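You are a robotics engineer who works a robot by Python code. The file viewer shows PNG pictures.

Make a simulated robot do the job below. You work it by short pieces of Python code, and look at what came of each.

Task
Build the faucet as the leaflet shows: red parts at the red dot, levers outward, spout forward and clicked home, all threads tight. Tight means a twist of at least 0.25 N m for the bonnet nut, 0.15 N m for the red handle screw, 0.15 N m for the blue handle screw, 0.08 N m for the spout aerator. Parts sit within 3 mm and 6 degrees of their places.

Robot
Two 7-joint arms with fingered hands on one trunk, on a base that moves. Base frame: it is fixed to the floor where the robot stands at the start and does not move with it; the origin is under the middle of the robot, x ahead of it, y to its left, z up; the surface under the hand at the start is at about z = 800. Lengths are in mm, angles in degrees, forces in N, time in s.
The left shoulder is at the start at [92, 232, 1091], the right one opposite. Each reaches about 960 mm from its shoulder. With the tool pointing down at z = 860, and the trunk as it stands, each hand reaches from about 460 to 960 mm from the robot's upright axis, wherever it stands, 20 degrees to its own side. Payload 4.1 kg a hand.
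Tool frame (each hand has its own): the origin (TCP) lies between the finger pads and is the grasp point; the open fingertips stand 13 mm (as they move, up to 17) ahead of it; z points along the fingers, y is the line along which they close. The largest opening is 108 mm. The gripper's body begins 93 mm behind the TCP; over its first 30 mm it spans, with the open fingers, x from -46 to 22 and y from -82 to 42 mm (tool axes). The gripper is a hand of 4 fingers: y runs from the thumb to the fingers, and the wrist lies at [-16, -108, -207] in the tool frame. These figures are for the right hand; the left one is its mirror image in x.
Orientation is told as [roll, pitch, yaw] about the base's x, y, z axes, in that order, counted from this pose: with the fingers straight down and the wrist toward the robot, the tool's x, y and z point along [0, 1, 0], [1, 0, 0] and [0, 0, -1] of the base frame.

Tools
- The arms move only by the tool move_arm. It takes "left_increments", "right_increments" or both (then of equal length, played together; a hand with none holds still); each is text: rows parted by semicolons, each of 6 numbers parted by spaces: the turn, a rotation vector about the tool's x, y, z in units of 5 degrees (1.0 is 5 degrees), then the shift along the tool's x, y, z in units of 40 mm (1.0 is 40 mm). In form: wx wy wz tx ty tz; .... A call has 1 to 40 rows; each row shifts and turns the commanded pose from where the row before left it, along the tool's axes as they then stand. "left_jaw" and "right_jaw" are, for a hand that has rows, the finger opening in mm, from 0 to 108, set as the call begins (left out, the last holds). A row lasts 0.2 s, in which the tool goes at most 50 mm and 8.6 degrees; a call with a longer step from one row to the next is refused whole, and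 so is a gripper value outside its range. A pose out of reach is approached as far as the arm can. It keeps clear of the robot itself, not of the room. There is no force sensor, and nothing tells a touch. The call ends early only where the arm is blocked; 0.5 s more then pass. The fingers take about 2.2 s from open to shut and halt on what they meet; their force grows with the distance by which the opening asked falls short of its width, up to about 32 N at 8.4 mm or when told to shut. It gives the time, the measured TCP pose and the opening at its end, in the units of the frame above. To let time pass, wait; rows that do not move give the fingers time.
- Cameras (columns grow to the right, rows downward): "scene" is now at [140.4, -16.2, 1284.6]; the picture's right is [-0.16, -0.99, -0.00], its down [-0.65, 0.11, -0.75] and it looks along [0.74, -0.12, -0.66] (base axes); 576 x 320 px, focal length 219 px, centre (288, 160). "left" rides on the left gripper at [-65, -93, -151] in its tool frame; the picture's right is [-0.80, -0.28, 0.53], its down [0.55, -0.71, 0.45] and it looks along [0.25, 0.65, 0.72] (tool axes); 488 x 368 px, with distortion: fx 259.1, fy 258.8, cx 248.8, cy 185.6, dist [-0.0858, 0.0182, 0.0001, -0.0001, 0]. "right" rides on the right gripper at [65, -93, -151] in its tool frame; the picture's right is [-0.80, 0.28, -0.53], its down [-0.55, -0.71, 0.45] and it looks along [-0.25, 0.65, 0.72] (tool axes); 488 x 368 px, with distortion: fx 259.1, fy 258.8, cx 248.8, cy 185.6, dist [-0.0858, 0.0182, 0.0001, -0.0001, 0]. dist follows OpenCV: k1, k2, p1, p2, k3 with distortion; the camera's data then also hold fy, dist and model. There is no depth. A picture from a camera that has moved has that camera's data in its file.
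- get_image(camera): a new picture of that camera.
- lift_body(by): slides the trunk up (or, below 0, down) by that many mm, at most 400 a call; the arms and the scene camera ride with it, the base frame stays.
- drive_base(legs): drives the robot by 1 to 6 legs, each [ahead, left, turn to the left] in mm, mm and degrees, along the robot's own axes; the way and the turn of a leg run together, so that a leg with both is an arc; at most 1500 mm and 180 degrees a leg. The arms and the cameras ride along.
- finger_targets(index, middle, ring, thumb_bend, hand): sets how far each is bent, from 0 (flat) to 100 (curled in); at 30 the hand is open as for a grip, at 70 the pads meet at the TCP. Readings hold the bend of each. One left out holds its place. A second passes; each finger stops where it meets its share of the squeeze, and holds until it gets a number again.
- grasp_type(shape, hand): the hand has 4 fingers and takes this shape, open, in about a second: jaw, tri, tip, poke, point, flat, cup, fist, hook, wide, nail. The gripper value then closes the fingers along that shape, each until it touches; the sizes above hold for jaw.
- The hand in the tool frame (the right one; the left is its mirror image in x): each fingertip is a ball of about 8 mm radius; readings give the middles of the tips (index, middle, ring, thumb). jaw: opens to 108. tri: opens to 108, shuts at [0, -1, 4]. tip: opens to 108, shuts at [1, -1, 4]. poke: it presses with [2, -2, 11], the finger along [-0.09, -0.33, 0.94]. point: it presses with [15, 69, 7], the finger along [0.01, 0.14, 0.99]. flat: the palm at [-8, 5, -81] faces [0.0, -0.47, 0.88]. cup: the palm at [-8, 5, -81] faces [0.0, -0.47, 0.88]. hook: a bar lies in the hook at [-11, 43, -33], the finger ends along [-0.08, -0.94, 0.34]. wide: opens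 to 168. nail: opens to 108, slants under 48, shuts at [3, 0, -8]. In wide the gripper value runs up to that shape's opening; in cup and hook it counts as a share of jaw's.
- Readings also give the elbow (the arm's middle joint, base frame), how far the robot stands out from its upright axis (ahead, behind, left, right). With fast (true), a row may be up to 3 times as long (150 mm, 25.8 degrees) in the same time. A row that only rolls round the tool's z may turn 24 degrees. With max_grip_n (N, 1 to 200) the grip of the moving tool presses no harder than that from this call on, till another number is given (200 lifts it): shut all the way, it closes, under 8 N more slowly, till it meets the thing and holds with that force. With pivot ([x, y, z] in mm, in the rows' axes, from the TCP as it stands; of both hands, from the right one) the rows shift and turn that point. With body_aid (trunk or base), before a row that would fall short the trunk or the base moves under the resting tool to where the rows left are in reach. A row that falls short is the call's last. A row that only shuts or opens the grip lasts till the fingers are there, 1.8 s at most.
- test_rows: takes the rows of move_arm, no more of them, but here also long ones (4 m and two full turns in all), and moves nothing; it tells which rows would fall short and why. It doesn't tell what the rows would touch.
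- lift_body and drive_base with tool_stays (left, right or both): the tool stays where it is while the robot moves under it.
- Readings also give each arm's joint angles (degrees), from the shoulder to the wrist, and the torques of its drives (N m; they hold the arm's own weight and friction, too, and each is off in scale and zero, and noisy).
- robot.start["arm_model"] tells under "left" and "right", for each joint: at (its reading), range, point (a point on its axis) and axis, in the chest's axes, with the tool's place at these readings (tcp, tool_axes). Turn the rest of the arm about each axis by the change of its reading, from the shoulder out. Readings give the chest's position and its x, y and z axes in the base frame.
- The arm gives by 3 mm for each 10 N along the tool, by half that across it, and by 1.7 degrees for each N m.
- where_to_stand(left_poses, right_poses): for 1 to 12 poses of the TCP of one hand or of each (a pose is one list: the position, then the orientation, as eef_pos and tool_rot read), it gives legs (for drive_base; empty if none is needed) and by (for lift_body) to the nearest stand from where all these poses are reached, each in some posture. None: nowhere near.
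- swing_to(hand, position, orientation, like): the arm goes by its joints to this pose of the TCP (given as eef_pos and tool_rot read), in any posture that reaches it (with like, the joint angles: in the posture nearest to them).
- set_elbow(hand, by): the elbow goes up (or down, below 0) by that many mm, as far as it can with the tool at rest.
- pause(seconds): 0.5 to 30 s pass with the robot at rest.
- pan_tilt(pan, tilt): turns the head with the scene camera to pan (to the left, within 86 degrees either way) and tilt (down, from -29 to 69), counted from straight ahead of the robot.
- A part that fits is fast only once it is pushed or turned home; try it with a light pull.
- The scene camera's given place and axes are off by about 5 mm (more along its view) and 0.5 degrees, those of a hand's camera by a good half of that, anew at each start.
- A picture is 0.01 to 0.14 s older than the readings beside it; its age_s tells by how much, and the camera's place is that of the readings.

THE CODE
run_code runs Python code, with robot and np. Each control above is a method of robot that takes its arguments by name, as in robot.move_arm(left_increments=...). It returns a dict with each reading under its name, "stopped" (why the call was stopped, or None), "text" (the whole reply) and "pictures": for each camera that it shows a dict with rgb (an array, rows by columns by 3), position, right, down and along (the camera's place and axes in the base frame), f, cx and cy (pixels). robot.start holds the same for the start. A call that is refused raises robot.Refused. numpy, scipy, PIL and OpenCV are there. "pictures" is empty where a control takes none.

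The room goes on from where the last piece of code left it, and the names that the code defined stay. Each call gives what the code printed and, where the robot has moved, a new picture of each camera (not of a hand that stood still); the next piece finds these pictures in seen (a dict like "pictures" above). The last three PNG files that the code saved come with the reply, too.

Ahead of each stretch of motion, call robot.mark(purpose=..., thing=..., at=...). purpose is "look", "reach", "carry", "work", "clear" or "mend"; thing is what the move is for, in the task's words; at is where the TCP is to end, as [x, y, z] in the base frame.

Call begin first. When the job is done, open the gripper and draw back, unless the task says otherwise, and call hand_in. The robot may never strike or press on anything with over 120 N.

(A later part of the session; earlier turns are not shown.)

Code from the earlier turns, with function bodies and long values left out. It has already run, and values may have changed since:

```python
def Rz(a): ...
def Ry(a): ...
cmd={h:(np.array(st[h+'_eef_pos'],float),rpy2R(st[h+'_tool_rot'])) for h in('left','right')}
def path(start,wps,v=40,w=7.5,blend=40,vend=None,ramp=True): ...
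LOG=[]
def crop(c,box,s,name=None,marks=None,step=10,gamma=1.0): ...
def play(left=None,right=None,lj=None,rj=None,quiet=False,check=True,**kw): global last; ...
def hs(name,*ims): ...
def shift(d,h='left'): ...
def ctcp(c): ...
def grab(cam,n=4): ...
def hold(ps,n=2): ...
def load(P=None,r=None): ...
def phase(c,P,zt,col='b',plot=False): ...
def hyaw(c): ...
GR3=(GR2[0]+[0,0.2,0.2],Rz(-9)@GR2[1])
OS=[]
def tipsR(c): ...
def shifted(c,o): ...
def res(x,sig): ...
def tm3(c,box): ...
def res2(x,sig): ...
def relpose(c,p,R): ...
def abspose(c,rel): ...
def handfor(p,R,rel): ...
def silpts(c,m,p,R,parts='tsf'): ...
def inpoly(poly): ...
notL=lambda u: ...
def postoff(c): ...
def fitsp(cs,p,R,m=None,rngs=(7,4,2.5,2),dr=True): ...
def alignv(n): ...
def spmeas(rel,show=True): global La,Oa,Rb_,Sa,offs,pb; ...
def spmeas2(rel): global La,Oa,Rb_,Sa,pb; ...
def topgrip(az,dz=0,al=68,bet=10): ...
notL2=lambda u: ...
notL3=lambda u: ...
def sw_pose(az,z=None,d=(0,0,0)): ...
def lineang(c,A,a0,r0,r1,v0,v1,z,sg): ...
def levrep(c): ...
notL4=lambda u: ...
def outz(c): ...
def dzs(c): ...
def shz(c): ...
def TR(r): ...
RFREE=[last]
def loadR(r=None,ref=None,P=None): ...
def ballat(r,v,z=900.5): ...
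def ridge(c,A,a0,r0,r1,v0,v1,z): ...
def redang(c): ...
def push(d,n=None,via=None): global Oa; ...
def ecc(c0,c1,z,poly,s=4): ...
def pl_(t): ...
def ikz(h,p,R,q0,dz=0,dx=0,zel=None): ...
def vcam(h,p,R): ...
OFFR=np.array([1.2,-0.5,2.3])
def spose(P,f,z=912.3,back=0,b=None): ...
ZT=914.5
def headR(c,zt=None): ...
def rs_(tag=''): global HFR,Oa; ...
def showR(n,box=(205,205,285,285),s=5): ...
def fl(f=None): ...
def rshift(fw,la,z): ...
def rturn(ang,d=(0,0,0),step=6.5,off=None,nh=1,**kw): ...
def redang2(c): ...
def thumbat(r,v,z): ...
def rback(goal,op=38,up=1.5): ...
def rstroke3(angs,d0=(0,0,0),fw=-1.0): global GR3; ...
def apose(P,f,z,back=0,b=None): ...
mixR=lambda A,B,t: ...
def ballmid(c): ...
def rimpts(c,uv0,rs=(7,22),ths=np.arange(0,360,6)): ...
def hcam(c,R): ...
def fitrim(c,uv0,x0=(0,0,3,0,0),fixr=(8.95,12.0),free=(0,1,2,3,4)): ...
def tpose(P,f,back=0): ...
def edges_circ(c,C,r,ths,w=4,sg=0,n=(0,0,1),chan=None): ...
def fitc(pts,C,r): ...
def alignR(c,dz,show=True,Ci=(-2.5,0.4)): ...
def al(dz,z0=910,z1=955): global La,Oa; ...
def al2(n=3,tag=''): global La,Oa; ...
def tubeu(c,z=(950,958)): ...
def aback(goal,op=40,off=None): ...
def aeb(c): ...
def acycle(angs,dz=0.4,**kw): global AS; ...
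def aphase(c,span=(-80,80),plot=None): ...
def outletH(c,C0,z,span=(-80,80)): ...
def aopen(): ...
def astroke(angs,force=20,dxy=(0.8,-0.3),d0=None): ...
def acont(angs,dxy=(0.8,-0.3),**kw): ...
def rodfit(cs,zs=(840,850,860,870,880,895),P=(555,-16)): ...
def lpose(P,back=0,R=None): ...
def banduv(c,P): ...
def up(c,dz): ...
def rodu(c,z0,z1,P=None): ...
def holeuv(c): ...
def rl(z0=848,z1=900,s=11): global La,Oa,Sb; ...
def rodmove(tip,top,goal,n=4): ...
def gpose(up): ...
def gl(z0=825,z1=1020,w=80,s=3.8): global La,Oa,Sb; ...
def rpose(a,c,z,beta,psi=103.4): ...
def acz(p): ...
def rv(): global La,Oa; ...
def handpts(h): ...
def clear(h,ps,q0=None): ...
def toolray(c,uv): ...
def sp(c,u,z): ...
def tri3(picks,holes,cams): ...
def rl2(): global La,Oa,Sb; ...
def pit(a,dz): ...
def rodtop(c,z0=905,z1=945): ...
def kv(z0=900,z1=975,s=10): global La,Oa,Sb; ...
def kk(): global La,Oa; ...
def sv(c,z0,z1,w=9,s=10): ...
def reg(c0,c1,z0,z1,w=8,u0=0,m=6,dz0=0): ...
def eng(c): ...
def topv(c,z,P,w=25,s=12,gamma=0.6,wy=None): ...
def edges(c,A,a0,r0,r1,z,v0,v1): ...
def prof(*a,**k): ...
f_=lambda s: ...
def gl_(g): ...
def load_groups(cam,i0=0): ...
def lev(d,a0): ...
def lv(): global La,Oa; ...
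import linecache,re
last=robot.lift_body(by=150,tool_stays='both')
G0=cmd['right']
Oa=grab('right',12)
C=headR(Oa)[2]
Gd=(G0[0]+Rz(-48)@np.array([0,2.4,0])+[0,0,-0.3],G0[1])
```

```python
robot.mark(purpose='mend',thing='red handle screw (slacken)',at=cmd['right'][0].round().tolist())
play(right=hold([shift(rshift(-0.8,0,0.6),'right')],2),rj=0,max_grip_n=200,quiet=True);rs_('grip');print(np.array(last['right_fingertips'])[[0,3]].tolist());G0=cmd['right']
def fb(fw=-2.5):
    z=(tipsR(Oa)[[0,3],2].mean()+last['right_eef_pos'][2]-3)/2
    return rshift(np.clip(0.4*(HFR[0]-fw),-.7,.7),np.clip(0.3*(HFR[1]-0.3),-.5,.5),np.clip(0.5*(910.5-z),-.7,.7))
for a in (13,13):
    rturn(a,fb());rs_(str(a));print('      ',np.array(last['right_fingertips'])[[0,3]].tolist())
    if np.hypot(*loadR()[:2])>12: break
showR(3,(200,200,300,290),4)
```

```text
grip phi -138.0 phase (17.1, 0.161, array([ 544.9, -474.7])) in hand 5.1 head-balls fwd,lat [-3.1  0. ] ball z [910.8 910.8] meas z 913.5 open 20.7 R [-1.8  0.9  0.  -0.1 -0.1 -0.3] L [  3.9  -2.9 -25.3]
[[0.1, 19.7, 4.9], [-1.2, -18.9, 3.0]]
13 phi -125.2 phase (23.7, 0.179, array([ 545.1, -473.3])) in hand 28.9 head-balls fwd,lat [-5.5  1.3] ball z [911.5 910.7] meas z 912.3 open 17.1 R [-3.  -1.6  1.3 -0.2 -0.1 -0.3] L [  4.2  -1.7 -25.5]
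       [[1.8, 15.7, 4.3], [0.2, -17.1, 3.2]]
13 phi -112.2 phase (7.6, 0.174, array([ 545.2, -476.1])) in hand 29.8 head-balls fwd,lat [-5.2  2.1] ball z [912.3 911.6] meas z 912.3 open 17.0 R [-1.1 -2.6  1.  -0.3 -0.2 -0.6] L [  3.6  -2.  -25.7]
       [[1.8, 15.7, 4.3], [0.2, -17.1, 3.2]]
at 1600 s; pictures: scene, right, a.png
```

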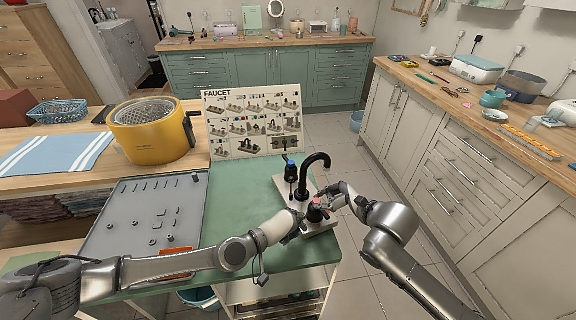

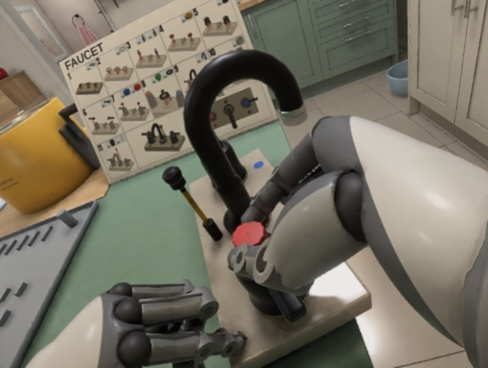

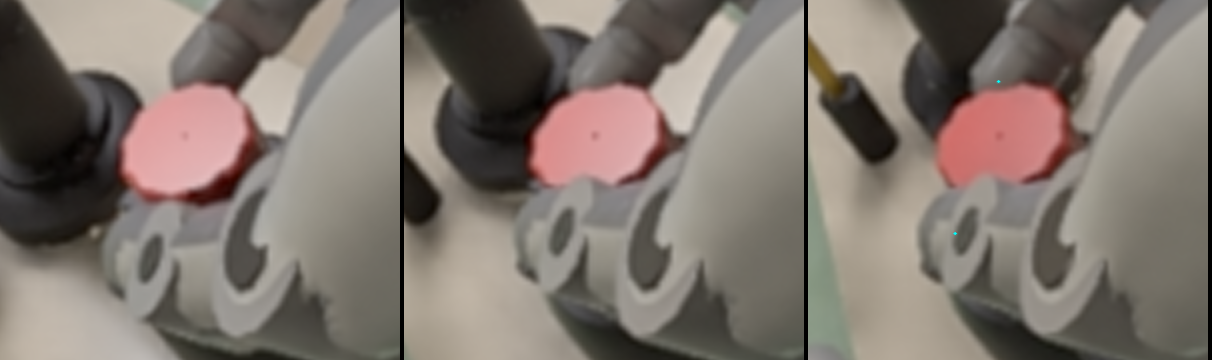

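```python
rturn(12,fb());rs_('12');print('      ',np.array(last['right_fingertips'])[[0,3]].tolist())
C=headR(Oa)[2]
print(edges(Oa,C,199,40,58,902.5,-16,12))
print(edges(Oa,C,104,-45,45,831,42,62))
hs('a.png',topv(Oa,902.5,(520,-485),50,6),crop(Oa,(200,190,320,350),4,step=0,gamma=0.6))
```

```text
12 phi -100.1 phase (20.1, 0.129, array([ 545.2, -474.9])) in hand 0.2 head-balls fwd,lat [-5.9  0.9] ball z [911.  910.5] meas z 912.2 open 16.9 R [ 2.7 -3.9 -2.8 -0.3 -0.3 -0.8] L [  4.6  -2.6 -25.5]
       [[1.8, 15.7, 4.3], [0.2, -17.1, 3.2]]
[(-5.7, -1.0, 196.6, 0.43), (-2.4, -1.0, 199.6, 0.07), (5.2, -1.0, 200.1, 0.39), (6.9, 1.0, 201.5, 0.24), (8.5, -1.0, 198.9, 0.39)]
[(52.7, -1.0, 103.9, 0.05), (55.5, 1.0, 103.7, 0.17)]
at 1601 s; pictures: scene, right, a.png
```

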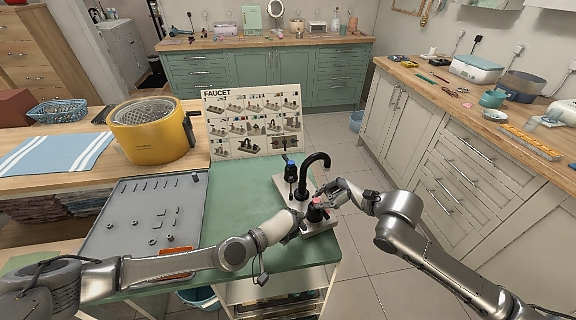

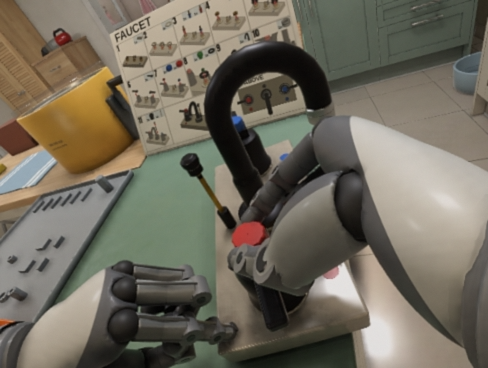

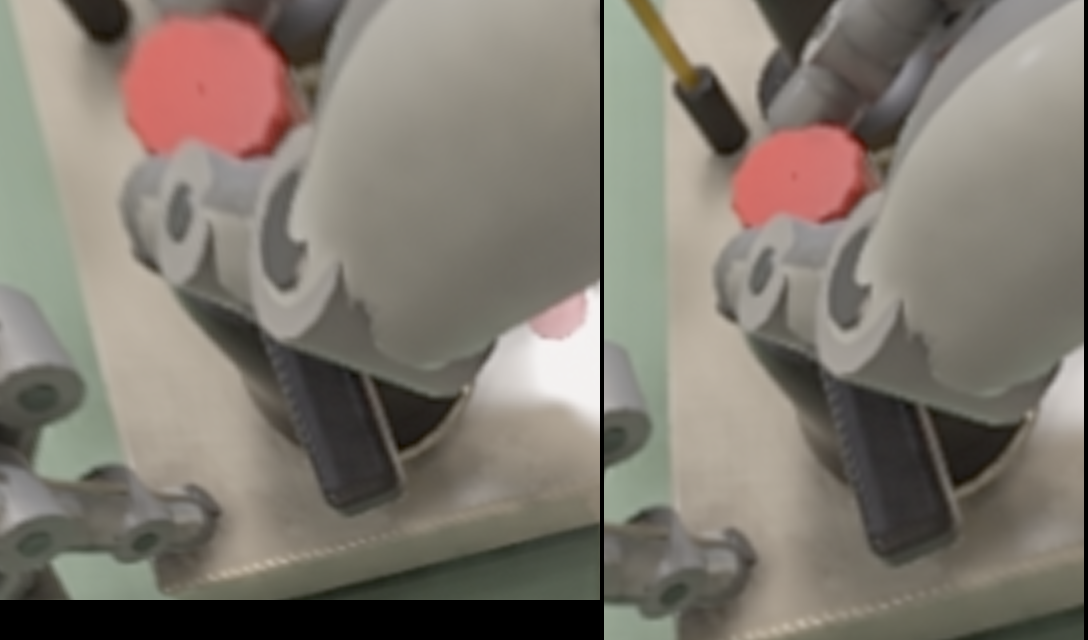

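```python
G1=cmd['right'];Rt=G1[1];PRd=np.array([545.3,-474.8]);PH=PRd.copy()
e_=np.array([np.cos(np.radians(194)),np.sin(np.radians(194))]);n_=np.array([-e_[1],e_[0]])
wp=[shift(rshift(-6,0,9),'right'),thumbat(45,27,917),thumbat(50,25,898.5),thumbat(50,20,898.5)]
robot.mark(purpose='mend',thing='red lever',at=wp[-1][0].round().tolist())
play(right=hold([cmd['right']],1),rj=40,quiet=True)
r=play(right=hold(path(cmd['right'],wp,v=11,blend=10),1));RFREE.append(r)
def lv2(tag=''):
    global Oa
    Oa=grab('right',10);t_=tipsR(Oa)[3];p=headR(Oa);C=p[2]
    print(tag,'thumb r,v,z',round((t_[:2]-C)@e_,1),round((t_[:2]-C)@n_,1),round(t_[2],1),'head',p[:3],'R',loadR()[:3].round(1),'L',load()[:3].round(1),'open',last['right_opening'])
    print('   lever',edges(Oa,C,196,22,56,902.5,-14,8));print('   deck',edges(Oa,C,104,-45,10,831,42,62))
lv2();Od0=Oa
hs('a.png',topv(Oa,902.5,(520,-485),50,7),crop(Oa,(150,130,320,330),3.5,step=0,gamma=0.6))
```

```text
right t 1605.9 pos [ 528.1 -513.7  903.9] rot [55.0, 0.2, -9.4] err [-0.63 -1.62  2.27] [0.03 0.2  0.6 ] open 39.3 q [ -1  51 -23 130  38 -37  77] 
 thumb r,v,z 51.5 21.5 901.1 head (16.9, 0.083, array([ 545.9, -474.5])) R [-0.  0.  0.] L [  4.1  -3.7 -25.9] open 39.3
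   lever [(-6.9, -1.0, nan, nan), (-5.0, 1.0, 195.1, 0.54), (-3.1, -1.0, 196.4, 0.31), (5.7, 1.0, 199.8, 0.04), (7.5, -1.0, nan, nan)]
   deck [(56.3, -1.0, 104.0, 0.06), (59.6, 1.0, 103.8, 0.13)]
at 1606 s; pictures: scene, right, a.png
```

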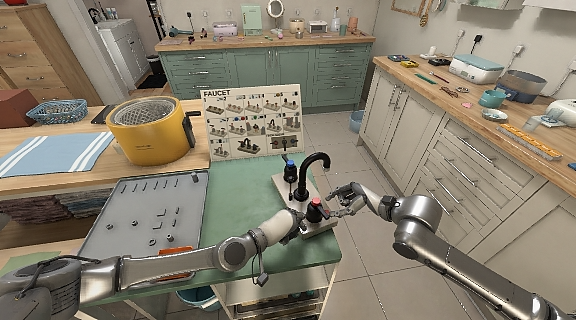

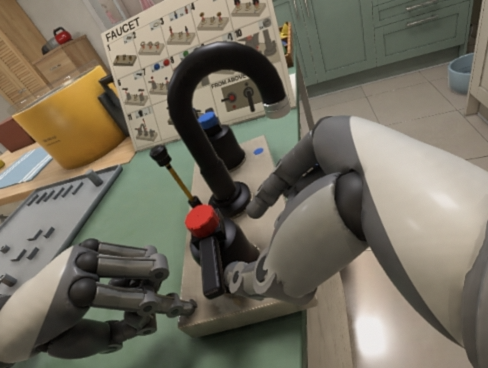

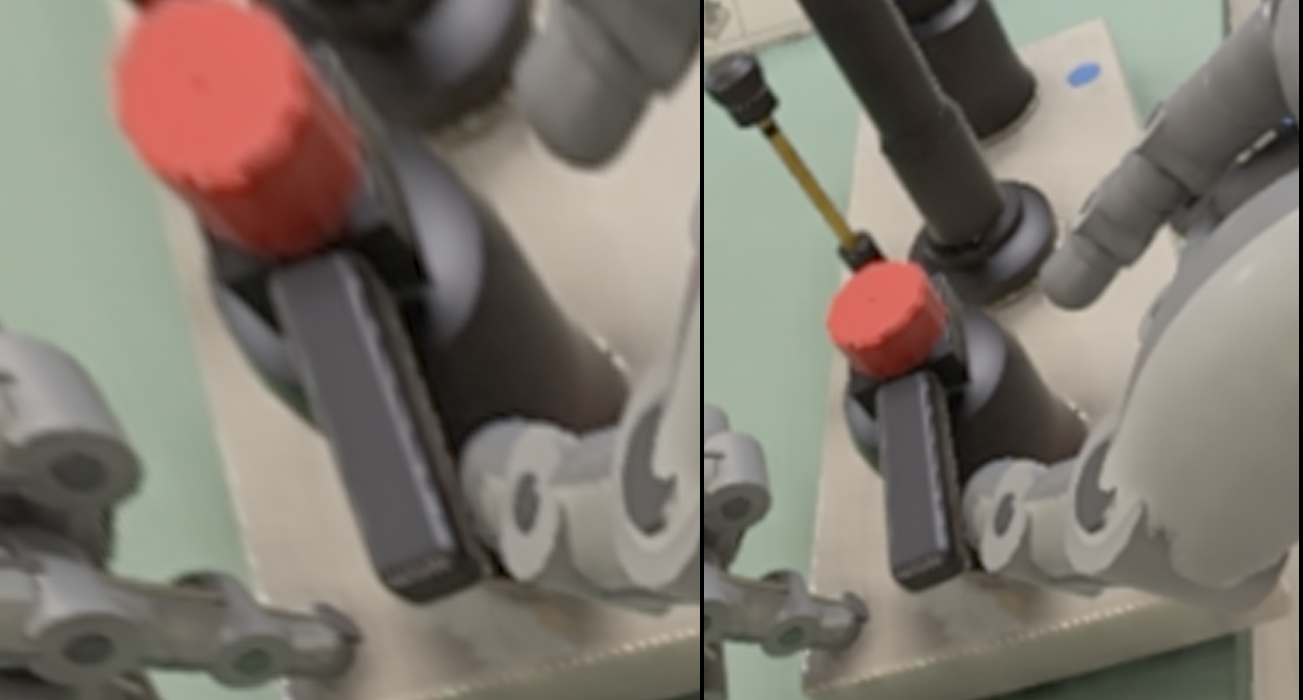

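```python
def lv2(tag=''):
    global Oa
    Oa=grab('right',10);t_=tipsR(Oa)[3];p=headR(Oa);C=p[2]
    print(tag,'thumb r,v,z',round((t_[:2]-C)@e_,1),round((t_[:2]-C)@n_,1),round(t_[2],1),'head',p[:3],'R',loadR()[:3].round(1),'L',load()[:3].round(1),'open',last['right_opening'])
    print('   far',lineang(Oa,C,196,38,55,-14,1,902,-1),'hl',ridge(Oa,C,196,18,54,0,10,902),[e for e in edges(Oa,C,196,22,56,902.5,-14,8) if e[3]<0.3],'deck',[e for e in edges(Oa,C,104,-45,10,831,42,62) if e[3]<0.2])
lv2('before')
t=shift(np.r_[-7*n_,-2],'right');robot.mark(purpose='mend',thing='red lever',at=t[0].round().tolist())
play(right=hold(path(cmd['right'],[shift(np.r_[-1.5*n_,-2],'right'),t],v=3,blend=1),1));lv2('after')
hs('a.png',topv(Od0,902.5,(520,-485),50,6),topv(Oa,902.5,(520,-485),50,6))
```

```text
before thumb r,v,z 51.5 21.5 901.1 head (16.8, 0.094, array([ 545.9, -474.5])) R [-0.  0.  0.] L [  4.1  -3.7 -25.9] open 39.3
   far (199.5, -3.6, 0.03) hl (200.1, 7.4, 0.31) [(5.6, 1.0, 199.7, 0.05)] deck [(56.3, -1.0, 104.0, 0.06), (59.6, 1.0, 103.8, 0.13)]
right t 1607.5 pos [ 527.6 -510.4  900.1] rot [55.0, 0.2, -9.3] err [ 0.56 -5.11  0.47] [0.03 0.2  0.7 ] open 38.8 q [  0  51 -23 130  37 -37  76] 
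after thumb r,v,z 49.4 17.3 897.7 head (15.6, 0.124, array([ 544.4, -474.8])) R [-0.5  8.4 -1.8] L [  4.2  -5.5 -26.5] open 38.8
   far (196.5, -6.3, 0.03) hl (196.8, 5.2, 0.3) [(3.6, 1.0, 196.9, 0.07), (6.0, -1.0, 196.8, 0.16), (7.4, 1.0, 196.5, 0.05)] deck [(56.1, -1.0, 104.1, 0.07), (59.4, 1.0, 103.6, 0.12)]
at 1607 s; pictures: scene, right, a.png
```

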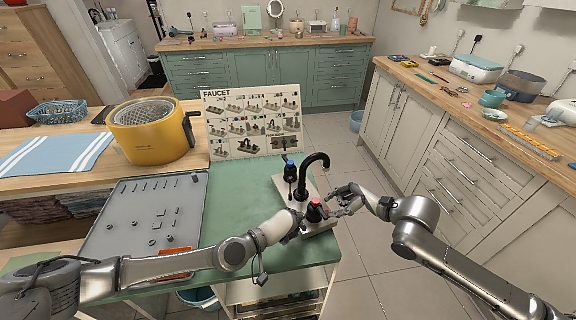

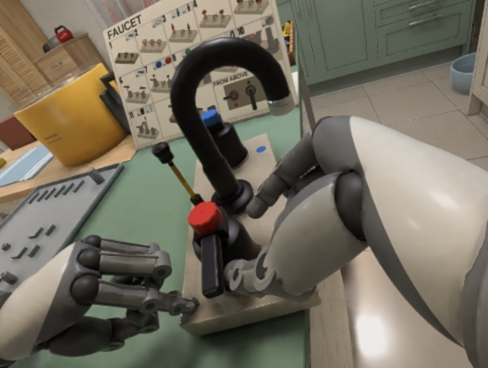

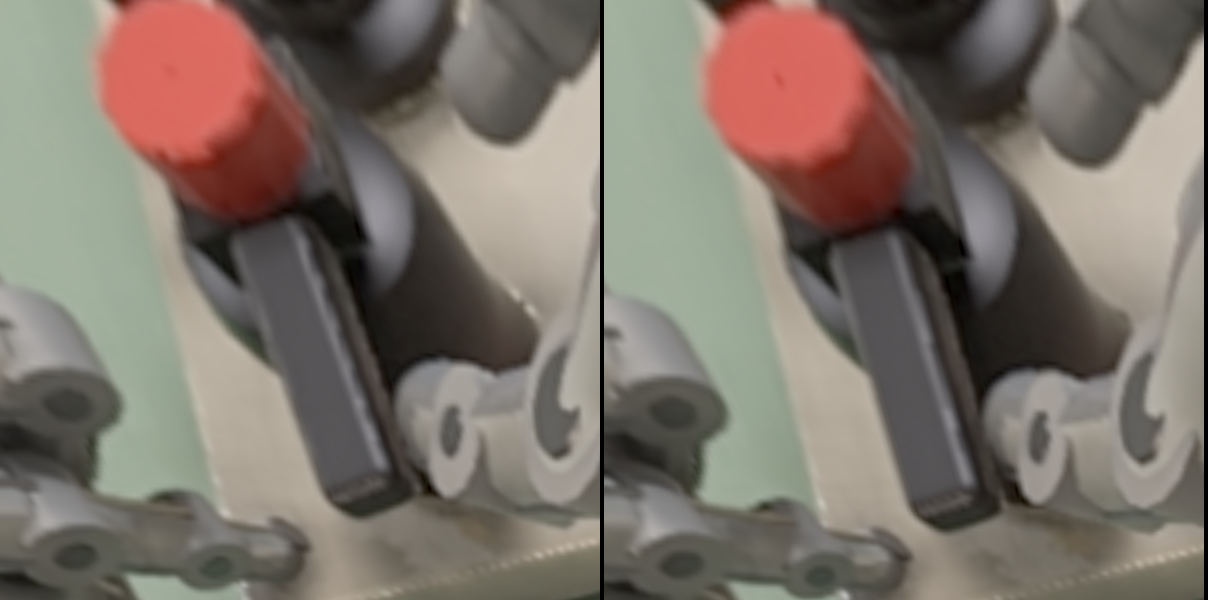

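```python
Od1=Oa
t=shift(np.r_[-3.2*n_,0],'right');robot.mark(purpose='mend',thing='red lever',at=t[0].round().tolist())
play(right=hold(path(cmd['right'],[t],v=3),2));lv2('after')
hs('a.png',topv(Od1,902.5,(520,-485),50,6),topv(Oa,902.5,(520,-485),50,6))
```

```text
right t 1608.7 pos [ 526.2 -507.4  900.7] rot [54.9, 0.0, -9.5] err [-0.06 -5.22  1.07] [-0.1   0.02  0.5 ] open 38.8 q [  0  50 -23 130  37 -38  77] 
after thumb r,v,z 49.3 15.0 897.3 head (12.5, 0.156, array([ 545. , -475.8])) R [-3.2  9.  -0.6] L [  3.1  -5.2 -26.9] open 38.8
   far (194.5, -8.2, 0.03) hl (193.5, 3.6, 0.08) [(1.9, 1.0, 194.4, 0.09), (4.3, -1.0, 194.3, 0.13), (6.0, 1.0, 195.6, 0.26)] deck [(55.7, -1.0, 104.0, 0.07), (59.0, 1.0, 103.4, 0.12)]
at 1609 s; pictures: scene, a.png
```

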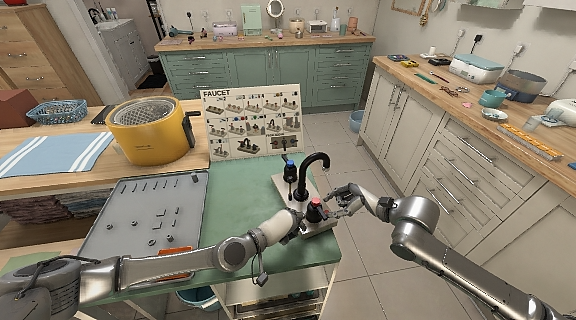

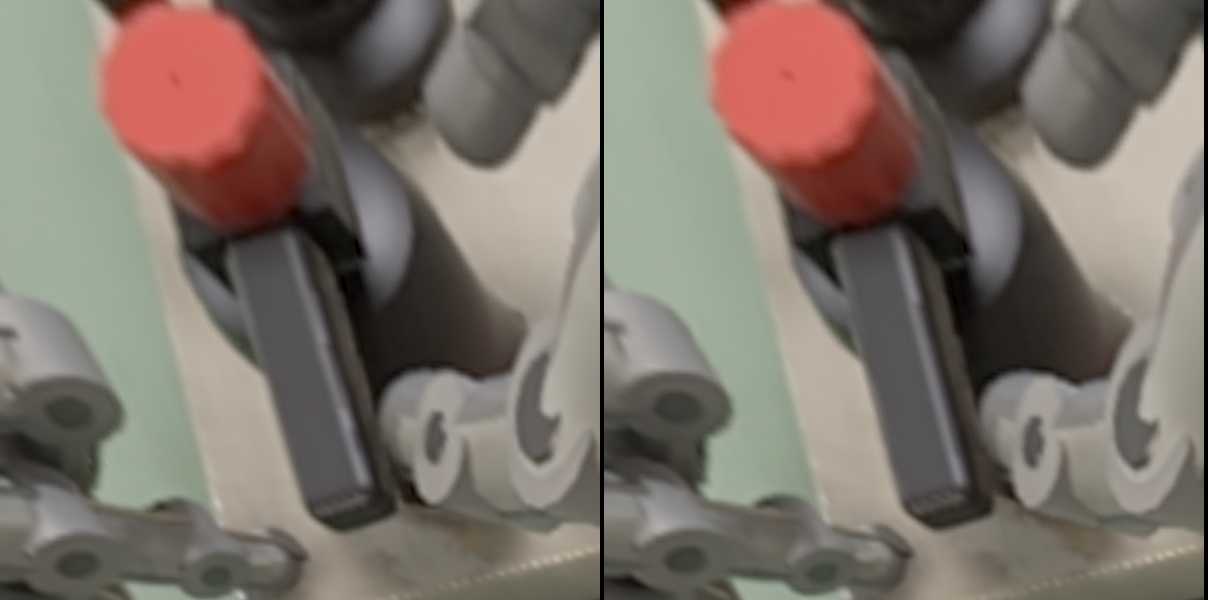

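```python
Od2=Oa
wp=[shift(np.r_[12*n_,0],'right'),thumbat(45,26,919),(G1[0]+rshift(-5,0,9),G1[1])]
robot.mark(purpose='work',thing='red handle screw',at=G1[0].round().tolist())
r=play(right=hold(path(cmd['right'],wp[:2],v=9,blend=6),0));RFREE.append(r);lv2('free')
hs('a.png',topv(Od2,902.5,(520,-485),50,6),topv(Oa,902.5,(520,-485),50,6))
```

```text
right t 1610.2 pos [ 534.6 -517.9  923.5] rot [55.2, 0.2, -9.6] err [-0.44 -1.21  1.37] [0.23 0.16 0.4 ] open 38.1 q [  1  53 -22 131  40 -38  78] 
free thumb r,v,z 46.4 25.5 918.1 head (15.3, 0.139, array([ 546.3, -475.9])) R [-0.  0.  0.] L [  4.2  -3.7 -26.2] open 38.1
   far (195.5, -7.3, 0.02) hl (195.3, 4.4, 0.4) [(2.8, 1.0, 195.8, 0.05), (5.2, -1.0, 195.4, 0.22), (6.8, 1.0, 195.5, 0.1)] deck [(55.3, -1.0, 104.0, 0.05), (58.4, 1.0, 103.7, 0.11)]
at 1610 s; pictures: scene, right, a.png
```

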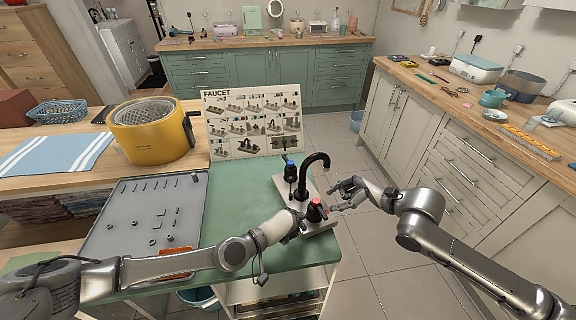

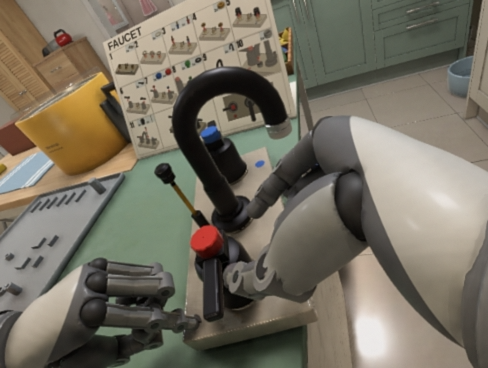

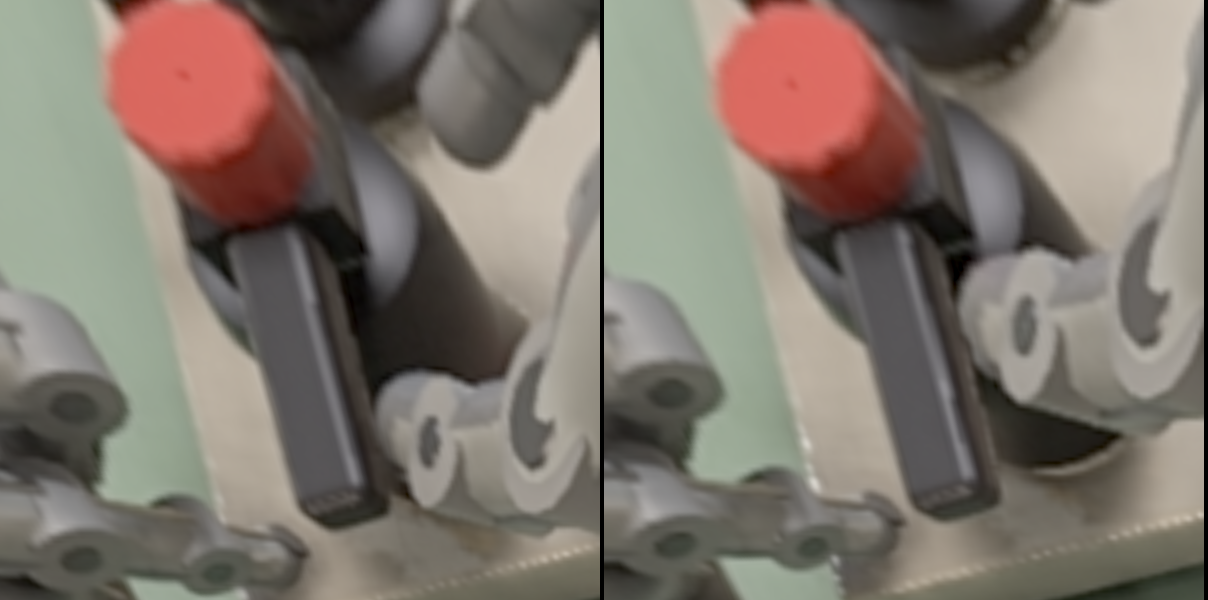

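```python
lv2('free again')
tgt=(G1[0]+rshift(-1.5,0.3,0),G1[1])
robot.mark(purpose='work',thing='red handle screw',at=tgt[0].round().tolist())
r=play(right=hold(path(cmd['right'],[(tgt[0]+rshift(-4,0,9),tgt[1]),tgt],v=10,blend=8),1));RFREE.append(r);rs_('open');showR(1,(180,180,320,310),6)
def lv3():
    C=headR(Oa)[2];print('   lever far',lineang(Oa,C,195,42,56,-15,1,902,-1),'deck',[e for e in edges(Oa,C,104,-45,10,831,42,62) if e[3]<0.2])
lv3()
```

```text
free again thumb r,v,z 46.4 25.5 918.1 head (15.4, 0.124, array([ 546.3, -475.9])) R [-0.  0.  0.] L [  4.2  -3.7 -26.2] open 38.1
   far (195.6, -7.3, 0.03) hl (195.3, 4.4, 0.4) [(2.8, 1.0, 195.8, 0.05), (5.2, -1.0, 195.4, 0.22), (6.8, 1.0, 195.5, 0.09)] deck [(55.3, -1.0, 104.0, 0.04), (58.4, 1.0, 103.7, 0.09)]
right t 1612.3 pos [ 545.2 -478.1  914.1] rot [55.3, 0.1, -9.5] err [-0.84 -1.48  1.26] [0.31 0.05 0.5 ] open 40.4 q [  4  46 -25 129  34 -42  79] 
open phi -99.7 phase (13.5, 0.195, array([ 546.1, -474.3])) in hand 23.2 head-balls fwd,lat [ 1.8 -0. ] ball z [912.9 913.3] meas z 914.1 open 40.4 R [-0.  0.  0.  0.  0.  0.] L [  4.2  -4.3 -26. ]
   lever far (196.6, -6.7, 0.1) deck [(53.8, -1.0, 103.8, 0.05), (56.5, 1.0, 103.6, 0.12)]
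at 1612 s; pictures: scene, right, a.png
```

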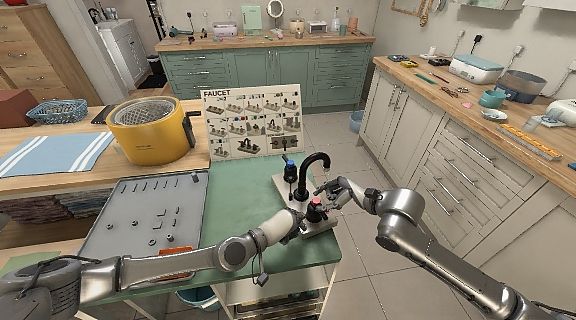

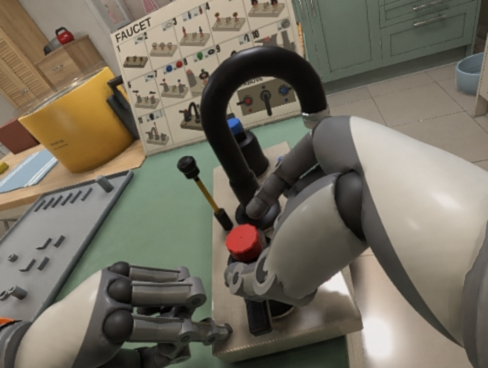

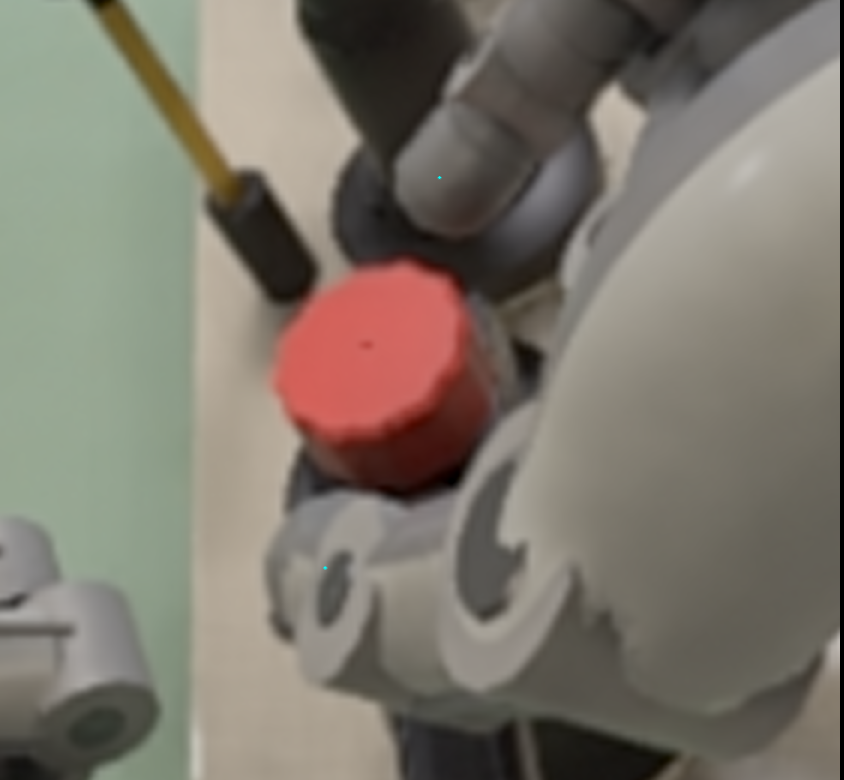

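```python
robot.mark(purpose='work',thing='red handle screw (tighten)',at=cmd['right'][0].round().tolist())
def stroke(d0,angs=(-13,-13,-13),fw=-3.0,pre=False):
    global GR3
    if pre:
        play(right=hold([shift(np.array(d0)/2,'right'),shift(d0,'right')],0),quiet=True);d0=(0,0,0)
    play(right=hold([shift(d0,'right')],2),rj=0,max_grip_n=200,quiet=True);GR3=cmd['right'];rs_('grip');print('      ',np.array(last['right_fingertips'])[[0,3]].tolist())
    for a in angs:
        rturn(a,fb(fw));rs_(str(a));print('      ',np.array(last['right_fingertips'])[[0,3]].tolist())
        if np.hypot(*loadR()[:2])>14 or last['right_opening']<11: break
    showR(len(angs)+1,(205,205,285,285),4)
stroke(rshift(4.0,0,-1.6),pre=True)
```

```text
grip phi -99.8 phase (16.0, 0.143, array([ 546.5, -475.5])) in hand 25.8 head-balls fwd,lat [-5.7  1.2] ball z [910.2 910.2] meas z 911.6 open 16.7 R [ 1.2 -4.7  3.   0.1 -0.1  0.2] L [  4.1  -4.  -25.8]
       [[0.7, 14.6, 3.9], [-0.2, -17.6, 3.0]]
-13 phi -112.3 phase (11.6, 0.101, array([ 546.3, -474.9])) in hand 3.9 head-balls fwd,lat [-5.7  1.6] ball z [911.2 911.8] meas z 911.2 open 16.6 R [ 1.7 -8.5  5.1  0.5  0.1  0.7] L [  4.2  -3.9 -25.6]
       [[0.7, 14.6, 3.9], [0.3, -17.0, 2.5]]
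-13 phi -125.2 phase (6.3, 0.09, array([ 545. , -474.4])) in hand 11.5 head-balls fwd,lat [-6.3  1.7] ball z [910.9 911.4] meas z 911.9 open 16.5 R [  1.9 -10.7   5.3   0.7   0.2   1. ] L [  5.1  -3.5 -26.1]
       [[0.7, 14.6, 3.9], [0.3, -17.0, 2.5]]
-13 phi -138.6 phase (25.2, 0.198, array([ 545.2, -473.7])) in hand 13.8 head-balls fwd,lat [-7.4  1.7] ball z [910.1 910.9] meas z 912.4 open 16.3 R [ -4.3 -14.3   6.1   0.6   0.1   1. ] L [  6.7  -3.9 -27.3]
       [[0.7, 14.6, 3.9], [0.1, -16.3, 1.8]]
at 1618 s; pictures: scene, right, a.png
```

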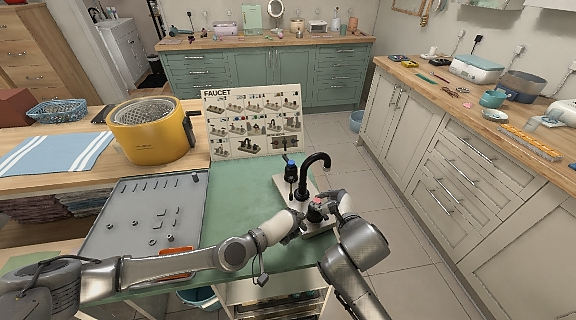

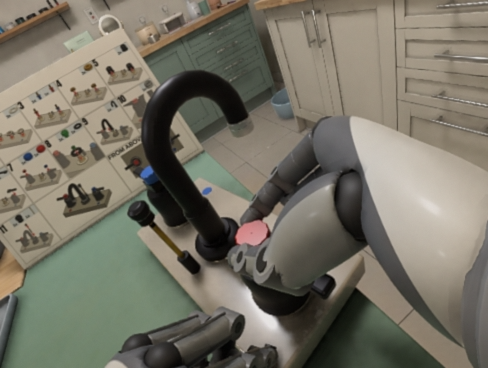

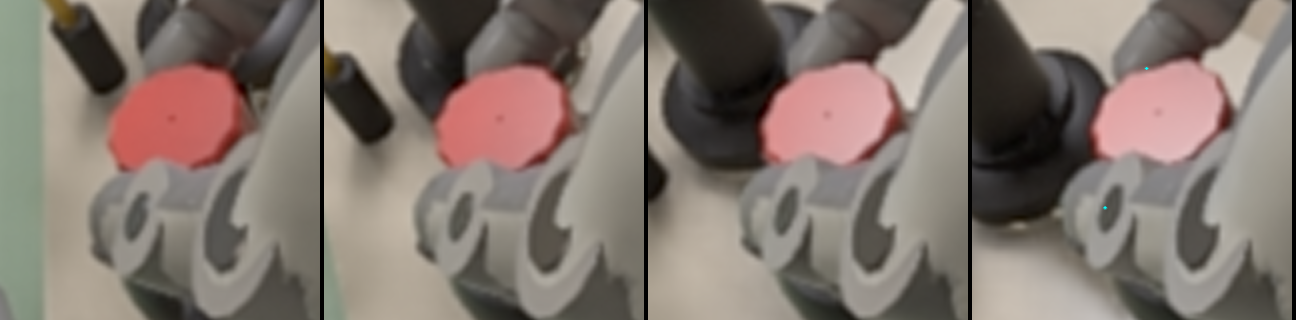

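```python
robot.mark(purpose='work',thing='red handle screw (tighten)',at=GR3[0].round().tolist())
rback((GR3[0]+Rz(-10)@[0,-1.8,0]+[0,0,0.5],GR3[1]),op=40);rs_('open');lv3()
hs('a.png',topv(Oa,902.5,(520,-485),50,6),crop(Oa,(190,190,310,350),4,step=0,gamma=0.7))
```

```text
open phi -99.9 phase (25.3, 0.187, array([ 544.3, -474.8])) in hand 5.2 head-balls fwd,lat [-4.3 -1.6] ball z [908.4 908. ] meas z 912.4 open 42.0 R [-0.  0.  0.  0.  0.  0.] L [  4.3  -5.4 -26.4]
   lever far (196.9, -6.7, 0.09) deck [(52.4, -1.0, 104.0, 0.06), (55.2, 1.0, 103.6, 0.15)]
at 1622 s; pictures: scene, right, a.png
```

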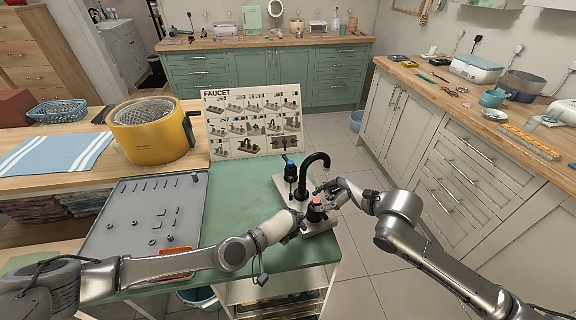

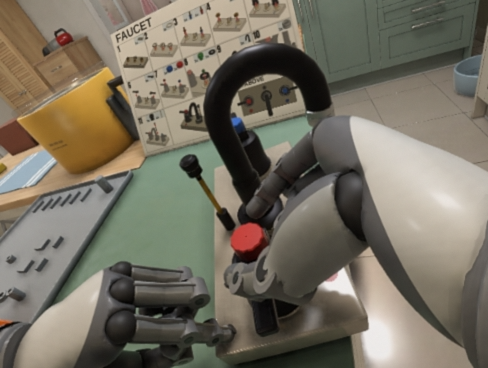

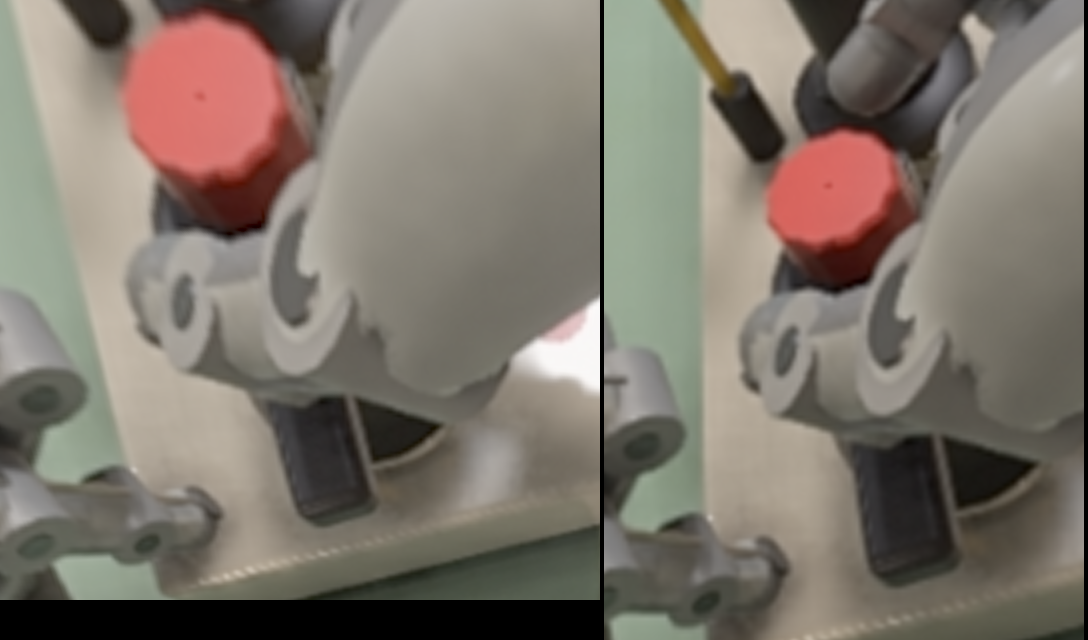

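```python
def fb(fw=-2.5):
    z=(tipsR(Oa)[[0,3],2].mean()+last['right_eef_pos'][2]-3)/2
    F=loadR()[:3];a,b=fl()
    d=np.clip(0.3*(HFR[0]-fw),-.5,.6)-np.clip(0.08*(F@a),-0.8,0.8)*(F@a<0)
    return rshift(d,np.clip(-0.08*(F@b),-.5,.5),np.clip(0.5*(910.5-z),-.7,.7))
robot.mark(purpose='work',thing='red handle screw (tighten)',at=cmd['right'][0].round().tolist())
stroke(rshift(-1.3,-0.8,1.0),fw=-3.5)
```

```text
grip phi -99.9 phase (26.8, 0.178, array([ 546.1, -474. ])) in hand 6.7 head-balls fwd,lat [-1.3  1.6] ball z [912.4 912.7] meas z 914.0 open 23.3 R [ 1.  -0.3 -1.4 -0.   0.1  0.2] L [  3.7  -4.1 -24.9]
       [[0.4, 18.9, 4.7], [-0.6, -20.0, 2.6]]
-13 phi -112.2 phase (27.2, 0.155, array([ 546.7, -473.1])) in hand 19.4 head-balls fwd,lat [-0.6  2.1] ball z [913.1 913.4] meas z 912.7 open 19.7 R [ 7.5 -0.6  0.1  0.2  0.2  0.2] L [  3.3  -4.3 -25. ]
       [[1.2, 17.2, 4.4], [-0.3, -17.2, 1.9]]
-13 phi -124.9 phase (22.3, 0.158, array([ 544.5, -475.3])) in hand 27.2 head-balls fwd,lat [-1.4  1. ] ball z [911.9 912.6] meas z 911.7 open 19.6 R [ 6.9  0.2 -2.6  0.2  0.2  0. ] L [  3.   -3.6 -24.8]
       [[1.8, 16.5, 4.0], [0.7, -15.8, 1.6]]
-13 phi -138.7 phase (12.9, 0.141, array([ 543.9, -474.2])) in hand 1.6 head-balls fwd,lat [-4.6  0.7] ball z [910.6 911.8] meas z 911.6 open 19.6 R [ 0.9 -3.2 -1.7  0.2  0.   0.1] L [  4.1  -3.7 -25.8]
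       [[1.2, 17.8, 4.3], [0.7, -15.8, 1.6]]
at 1627 s; pictures: scene, right, a.png
```

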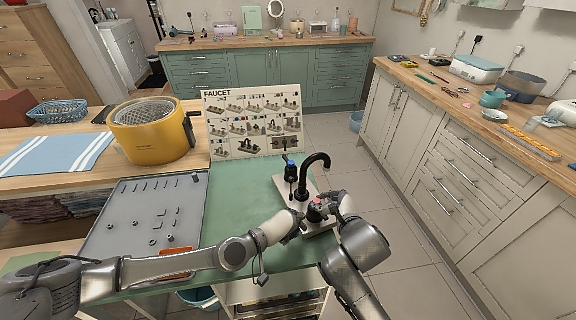

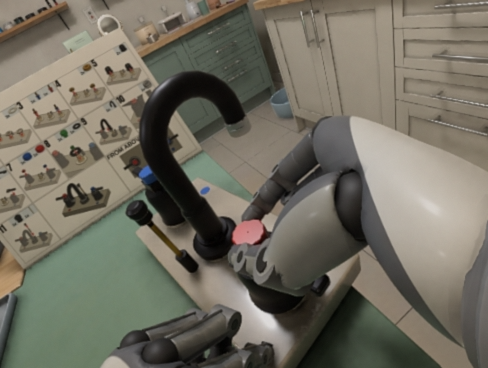

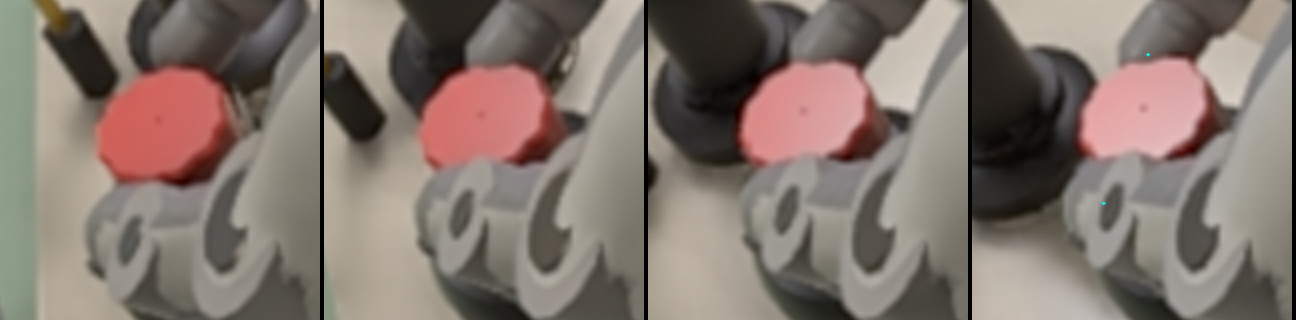

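```python
robot.mark(purpose='work',thing='red handle screw (tighten)',at=GR3[0].round().tolist())
rback((GR3[0]+Rz(-10)@[0.3,1.2,0]+[0,0,-0.6],GR3[1]),op=40);rs_('open');lv3()
hs('a.png',topv(Oa,902.5,(520,-485),50,6),crop(Oa,(190,190,310,350),4,step=0,gamma=0.7))
```

```text
open phi -99.8 phase (15.9, 0.167, array([ 546.1, -474.9])) in hand 25.7 head-balls fwd,lat [-2.9  0.6] ball z [910.8 909.9] meas z 913.1 open 39.0 R [-0.  0.  0.  0.  0.  0.] L [ -7.4  -1.5 -23.1]
   lever far (196.6, -7.0, 0.11) deck [(53.6, -1.0, 103.7, 0.06), (56.4, 1.0, 103.6, 0.13)]
at 1630 s; pictures: scene, right, left, a.png
```

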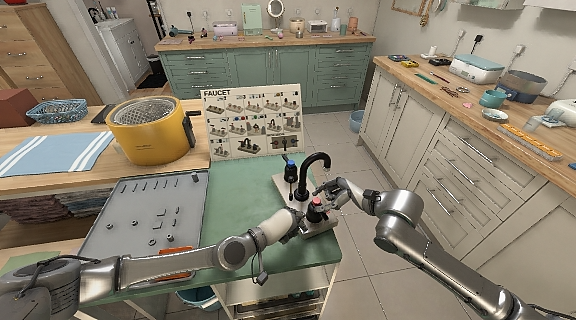

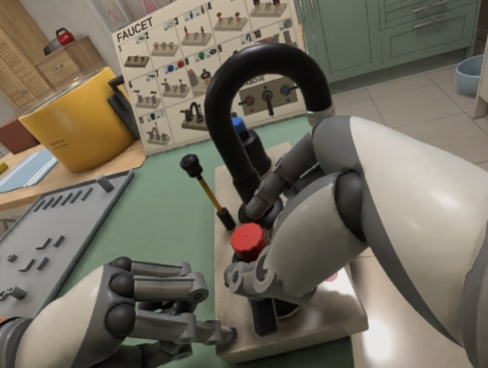

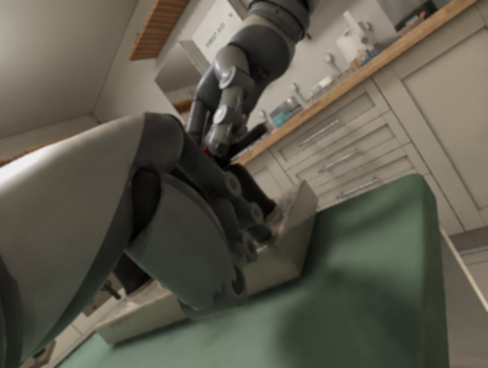

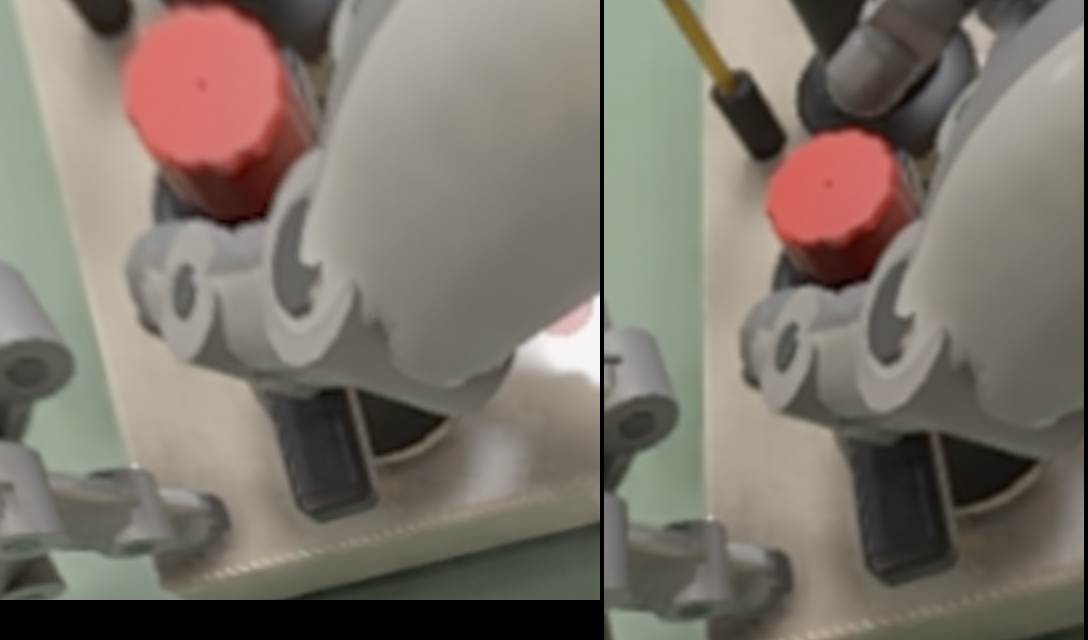

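```python
robot.mark(purpose='work',thing='red handle screw (tighten)',at=cmd['right'][0].round().tolist())
stroke(rshift(0.8,0.2,-0.2),fw=-4.5)
```

```text
grip phi -99.8 phase (15.6, 0.147, array([ 547.3, -473.4])) in hand 25.4 head-balls fwd,lat [-3.6  2.5] ball z [913.2 911.7] meas z 912.1 open 14.8 R [ 2.  -3.5  0.4  0.   0.   0.2] L [  2.9  -3.  -24.5]
       [[1.3, 15.3, 4.0], [-1.1, -17.6, 3.2]]
-13 phi -112.5 phase (14.6, 0.088, array([ 546.4, -474.8])) in hand 7.1 head-balls fwd,lat [-5.2  2.1] ball z [912.3 912. ] meas z 912.2 open 15.3 R [ 4.5 -6.2  0.5  0.2  0.2  0.7] L [  4.3  -3.8 -24.6]
       [[1.4, 15.6, 3.5], [0.3, -16.1, 2.5]]
-13 phi -125.6 phase (12.5, 0.194, array([ 544.7, -474.9])) in hand 18.1 head-balls fwd,lat [-9.2  1.8] ball z [910.  911.2] meas z 911.8 open 15.6 R [ -5.9 -11.9  -1.    0.3   0.2   0.4] L [  5.4  -2.4 -25.2]
       [[1.6, 15.3, 4.4], [1.1, -14.2, 1.7]]
-13 phi -138.3 phase (17.3, 0.118, array([ 545.1, -475.5])) in hand 5.6 head-balls fwd,lat [-10.5   4.1] ball z [910.5 911.2] meas z 911.2 open 14.5 R [ -9.9 -15.4   0.5   0.3   0.2   0.5] L [  7.7  -3.3 -25.4]
       [[1.6, 15.3, 4.4], [0.3, -13.3, 1.4]]
at 1635 s; pictures: scene, right, left, a.png
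```

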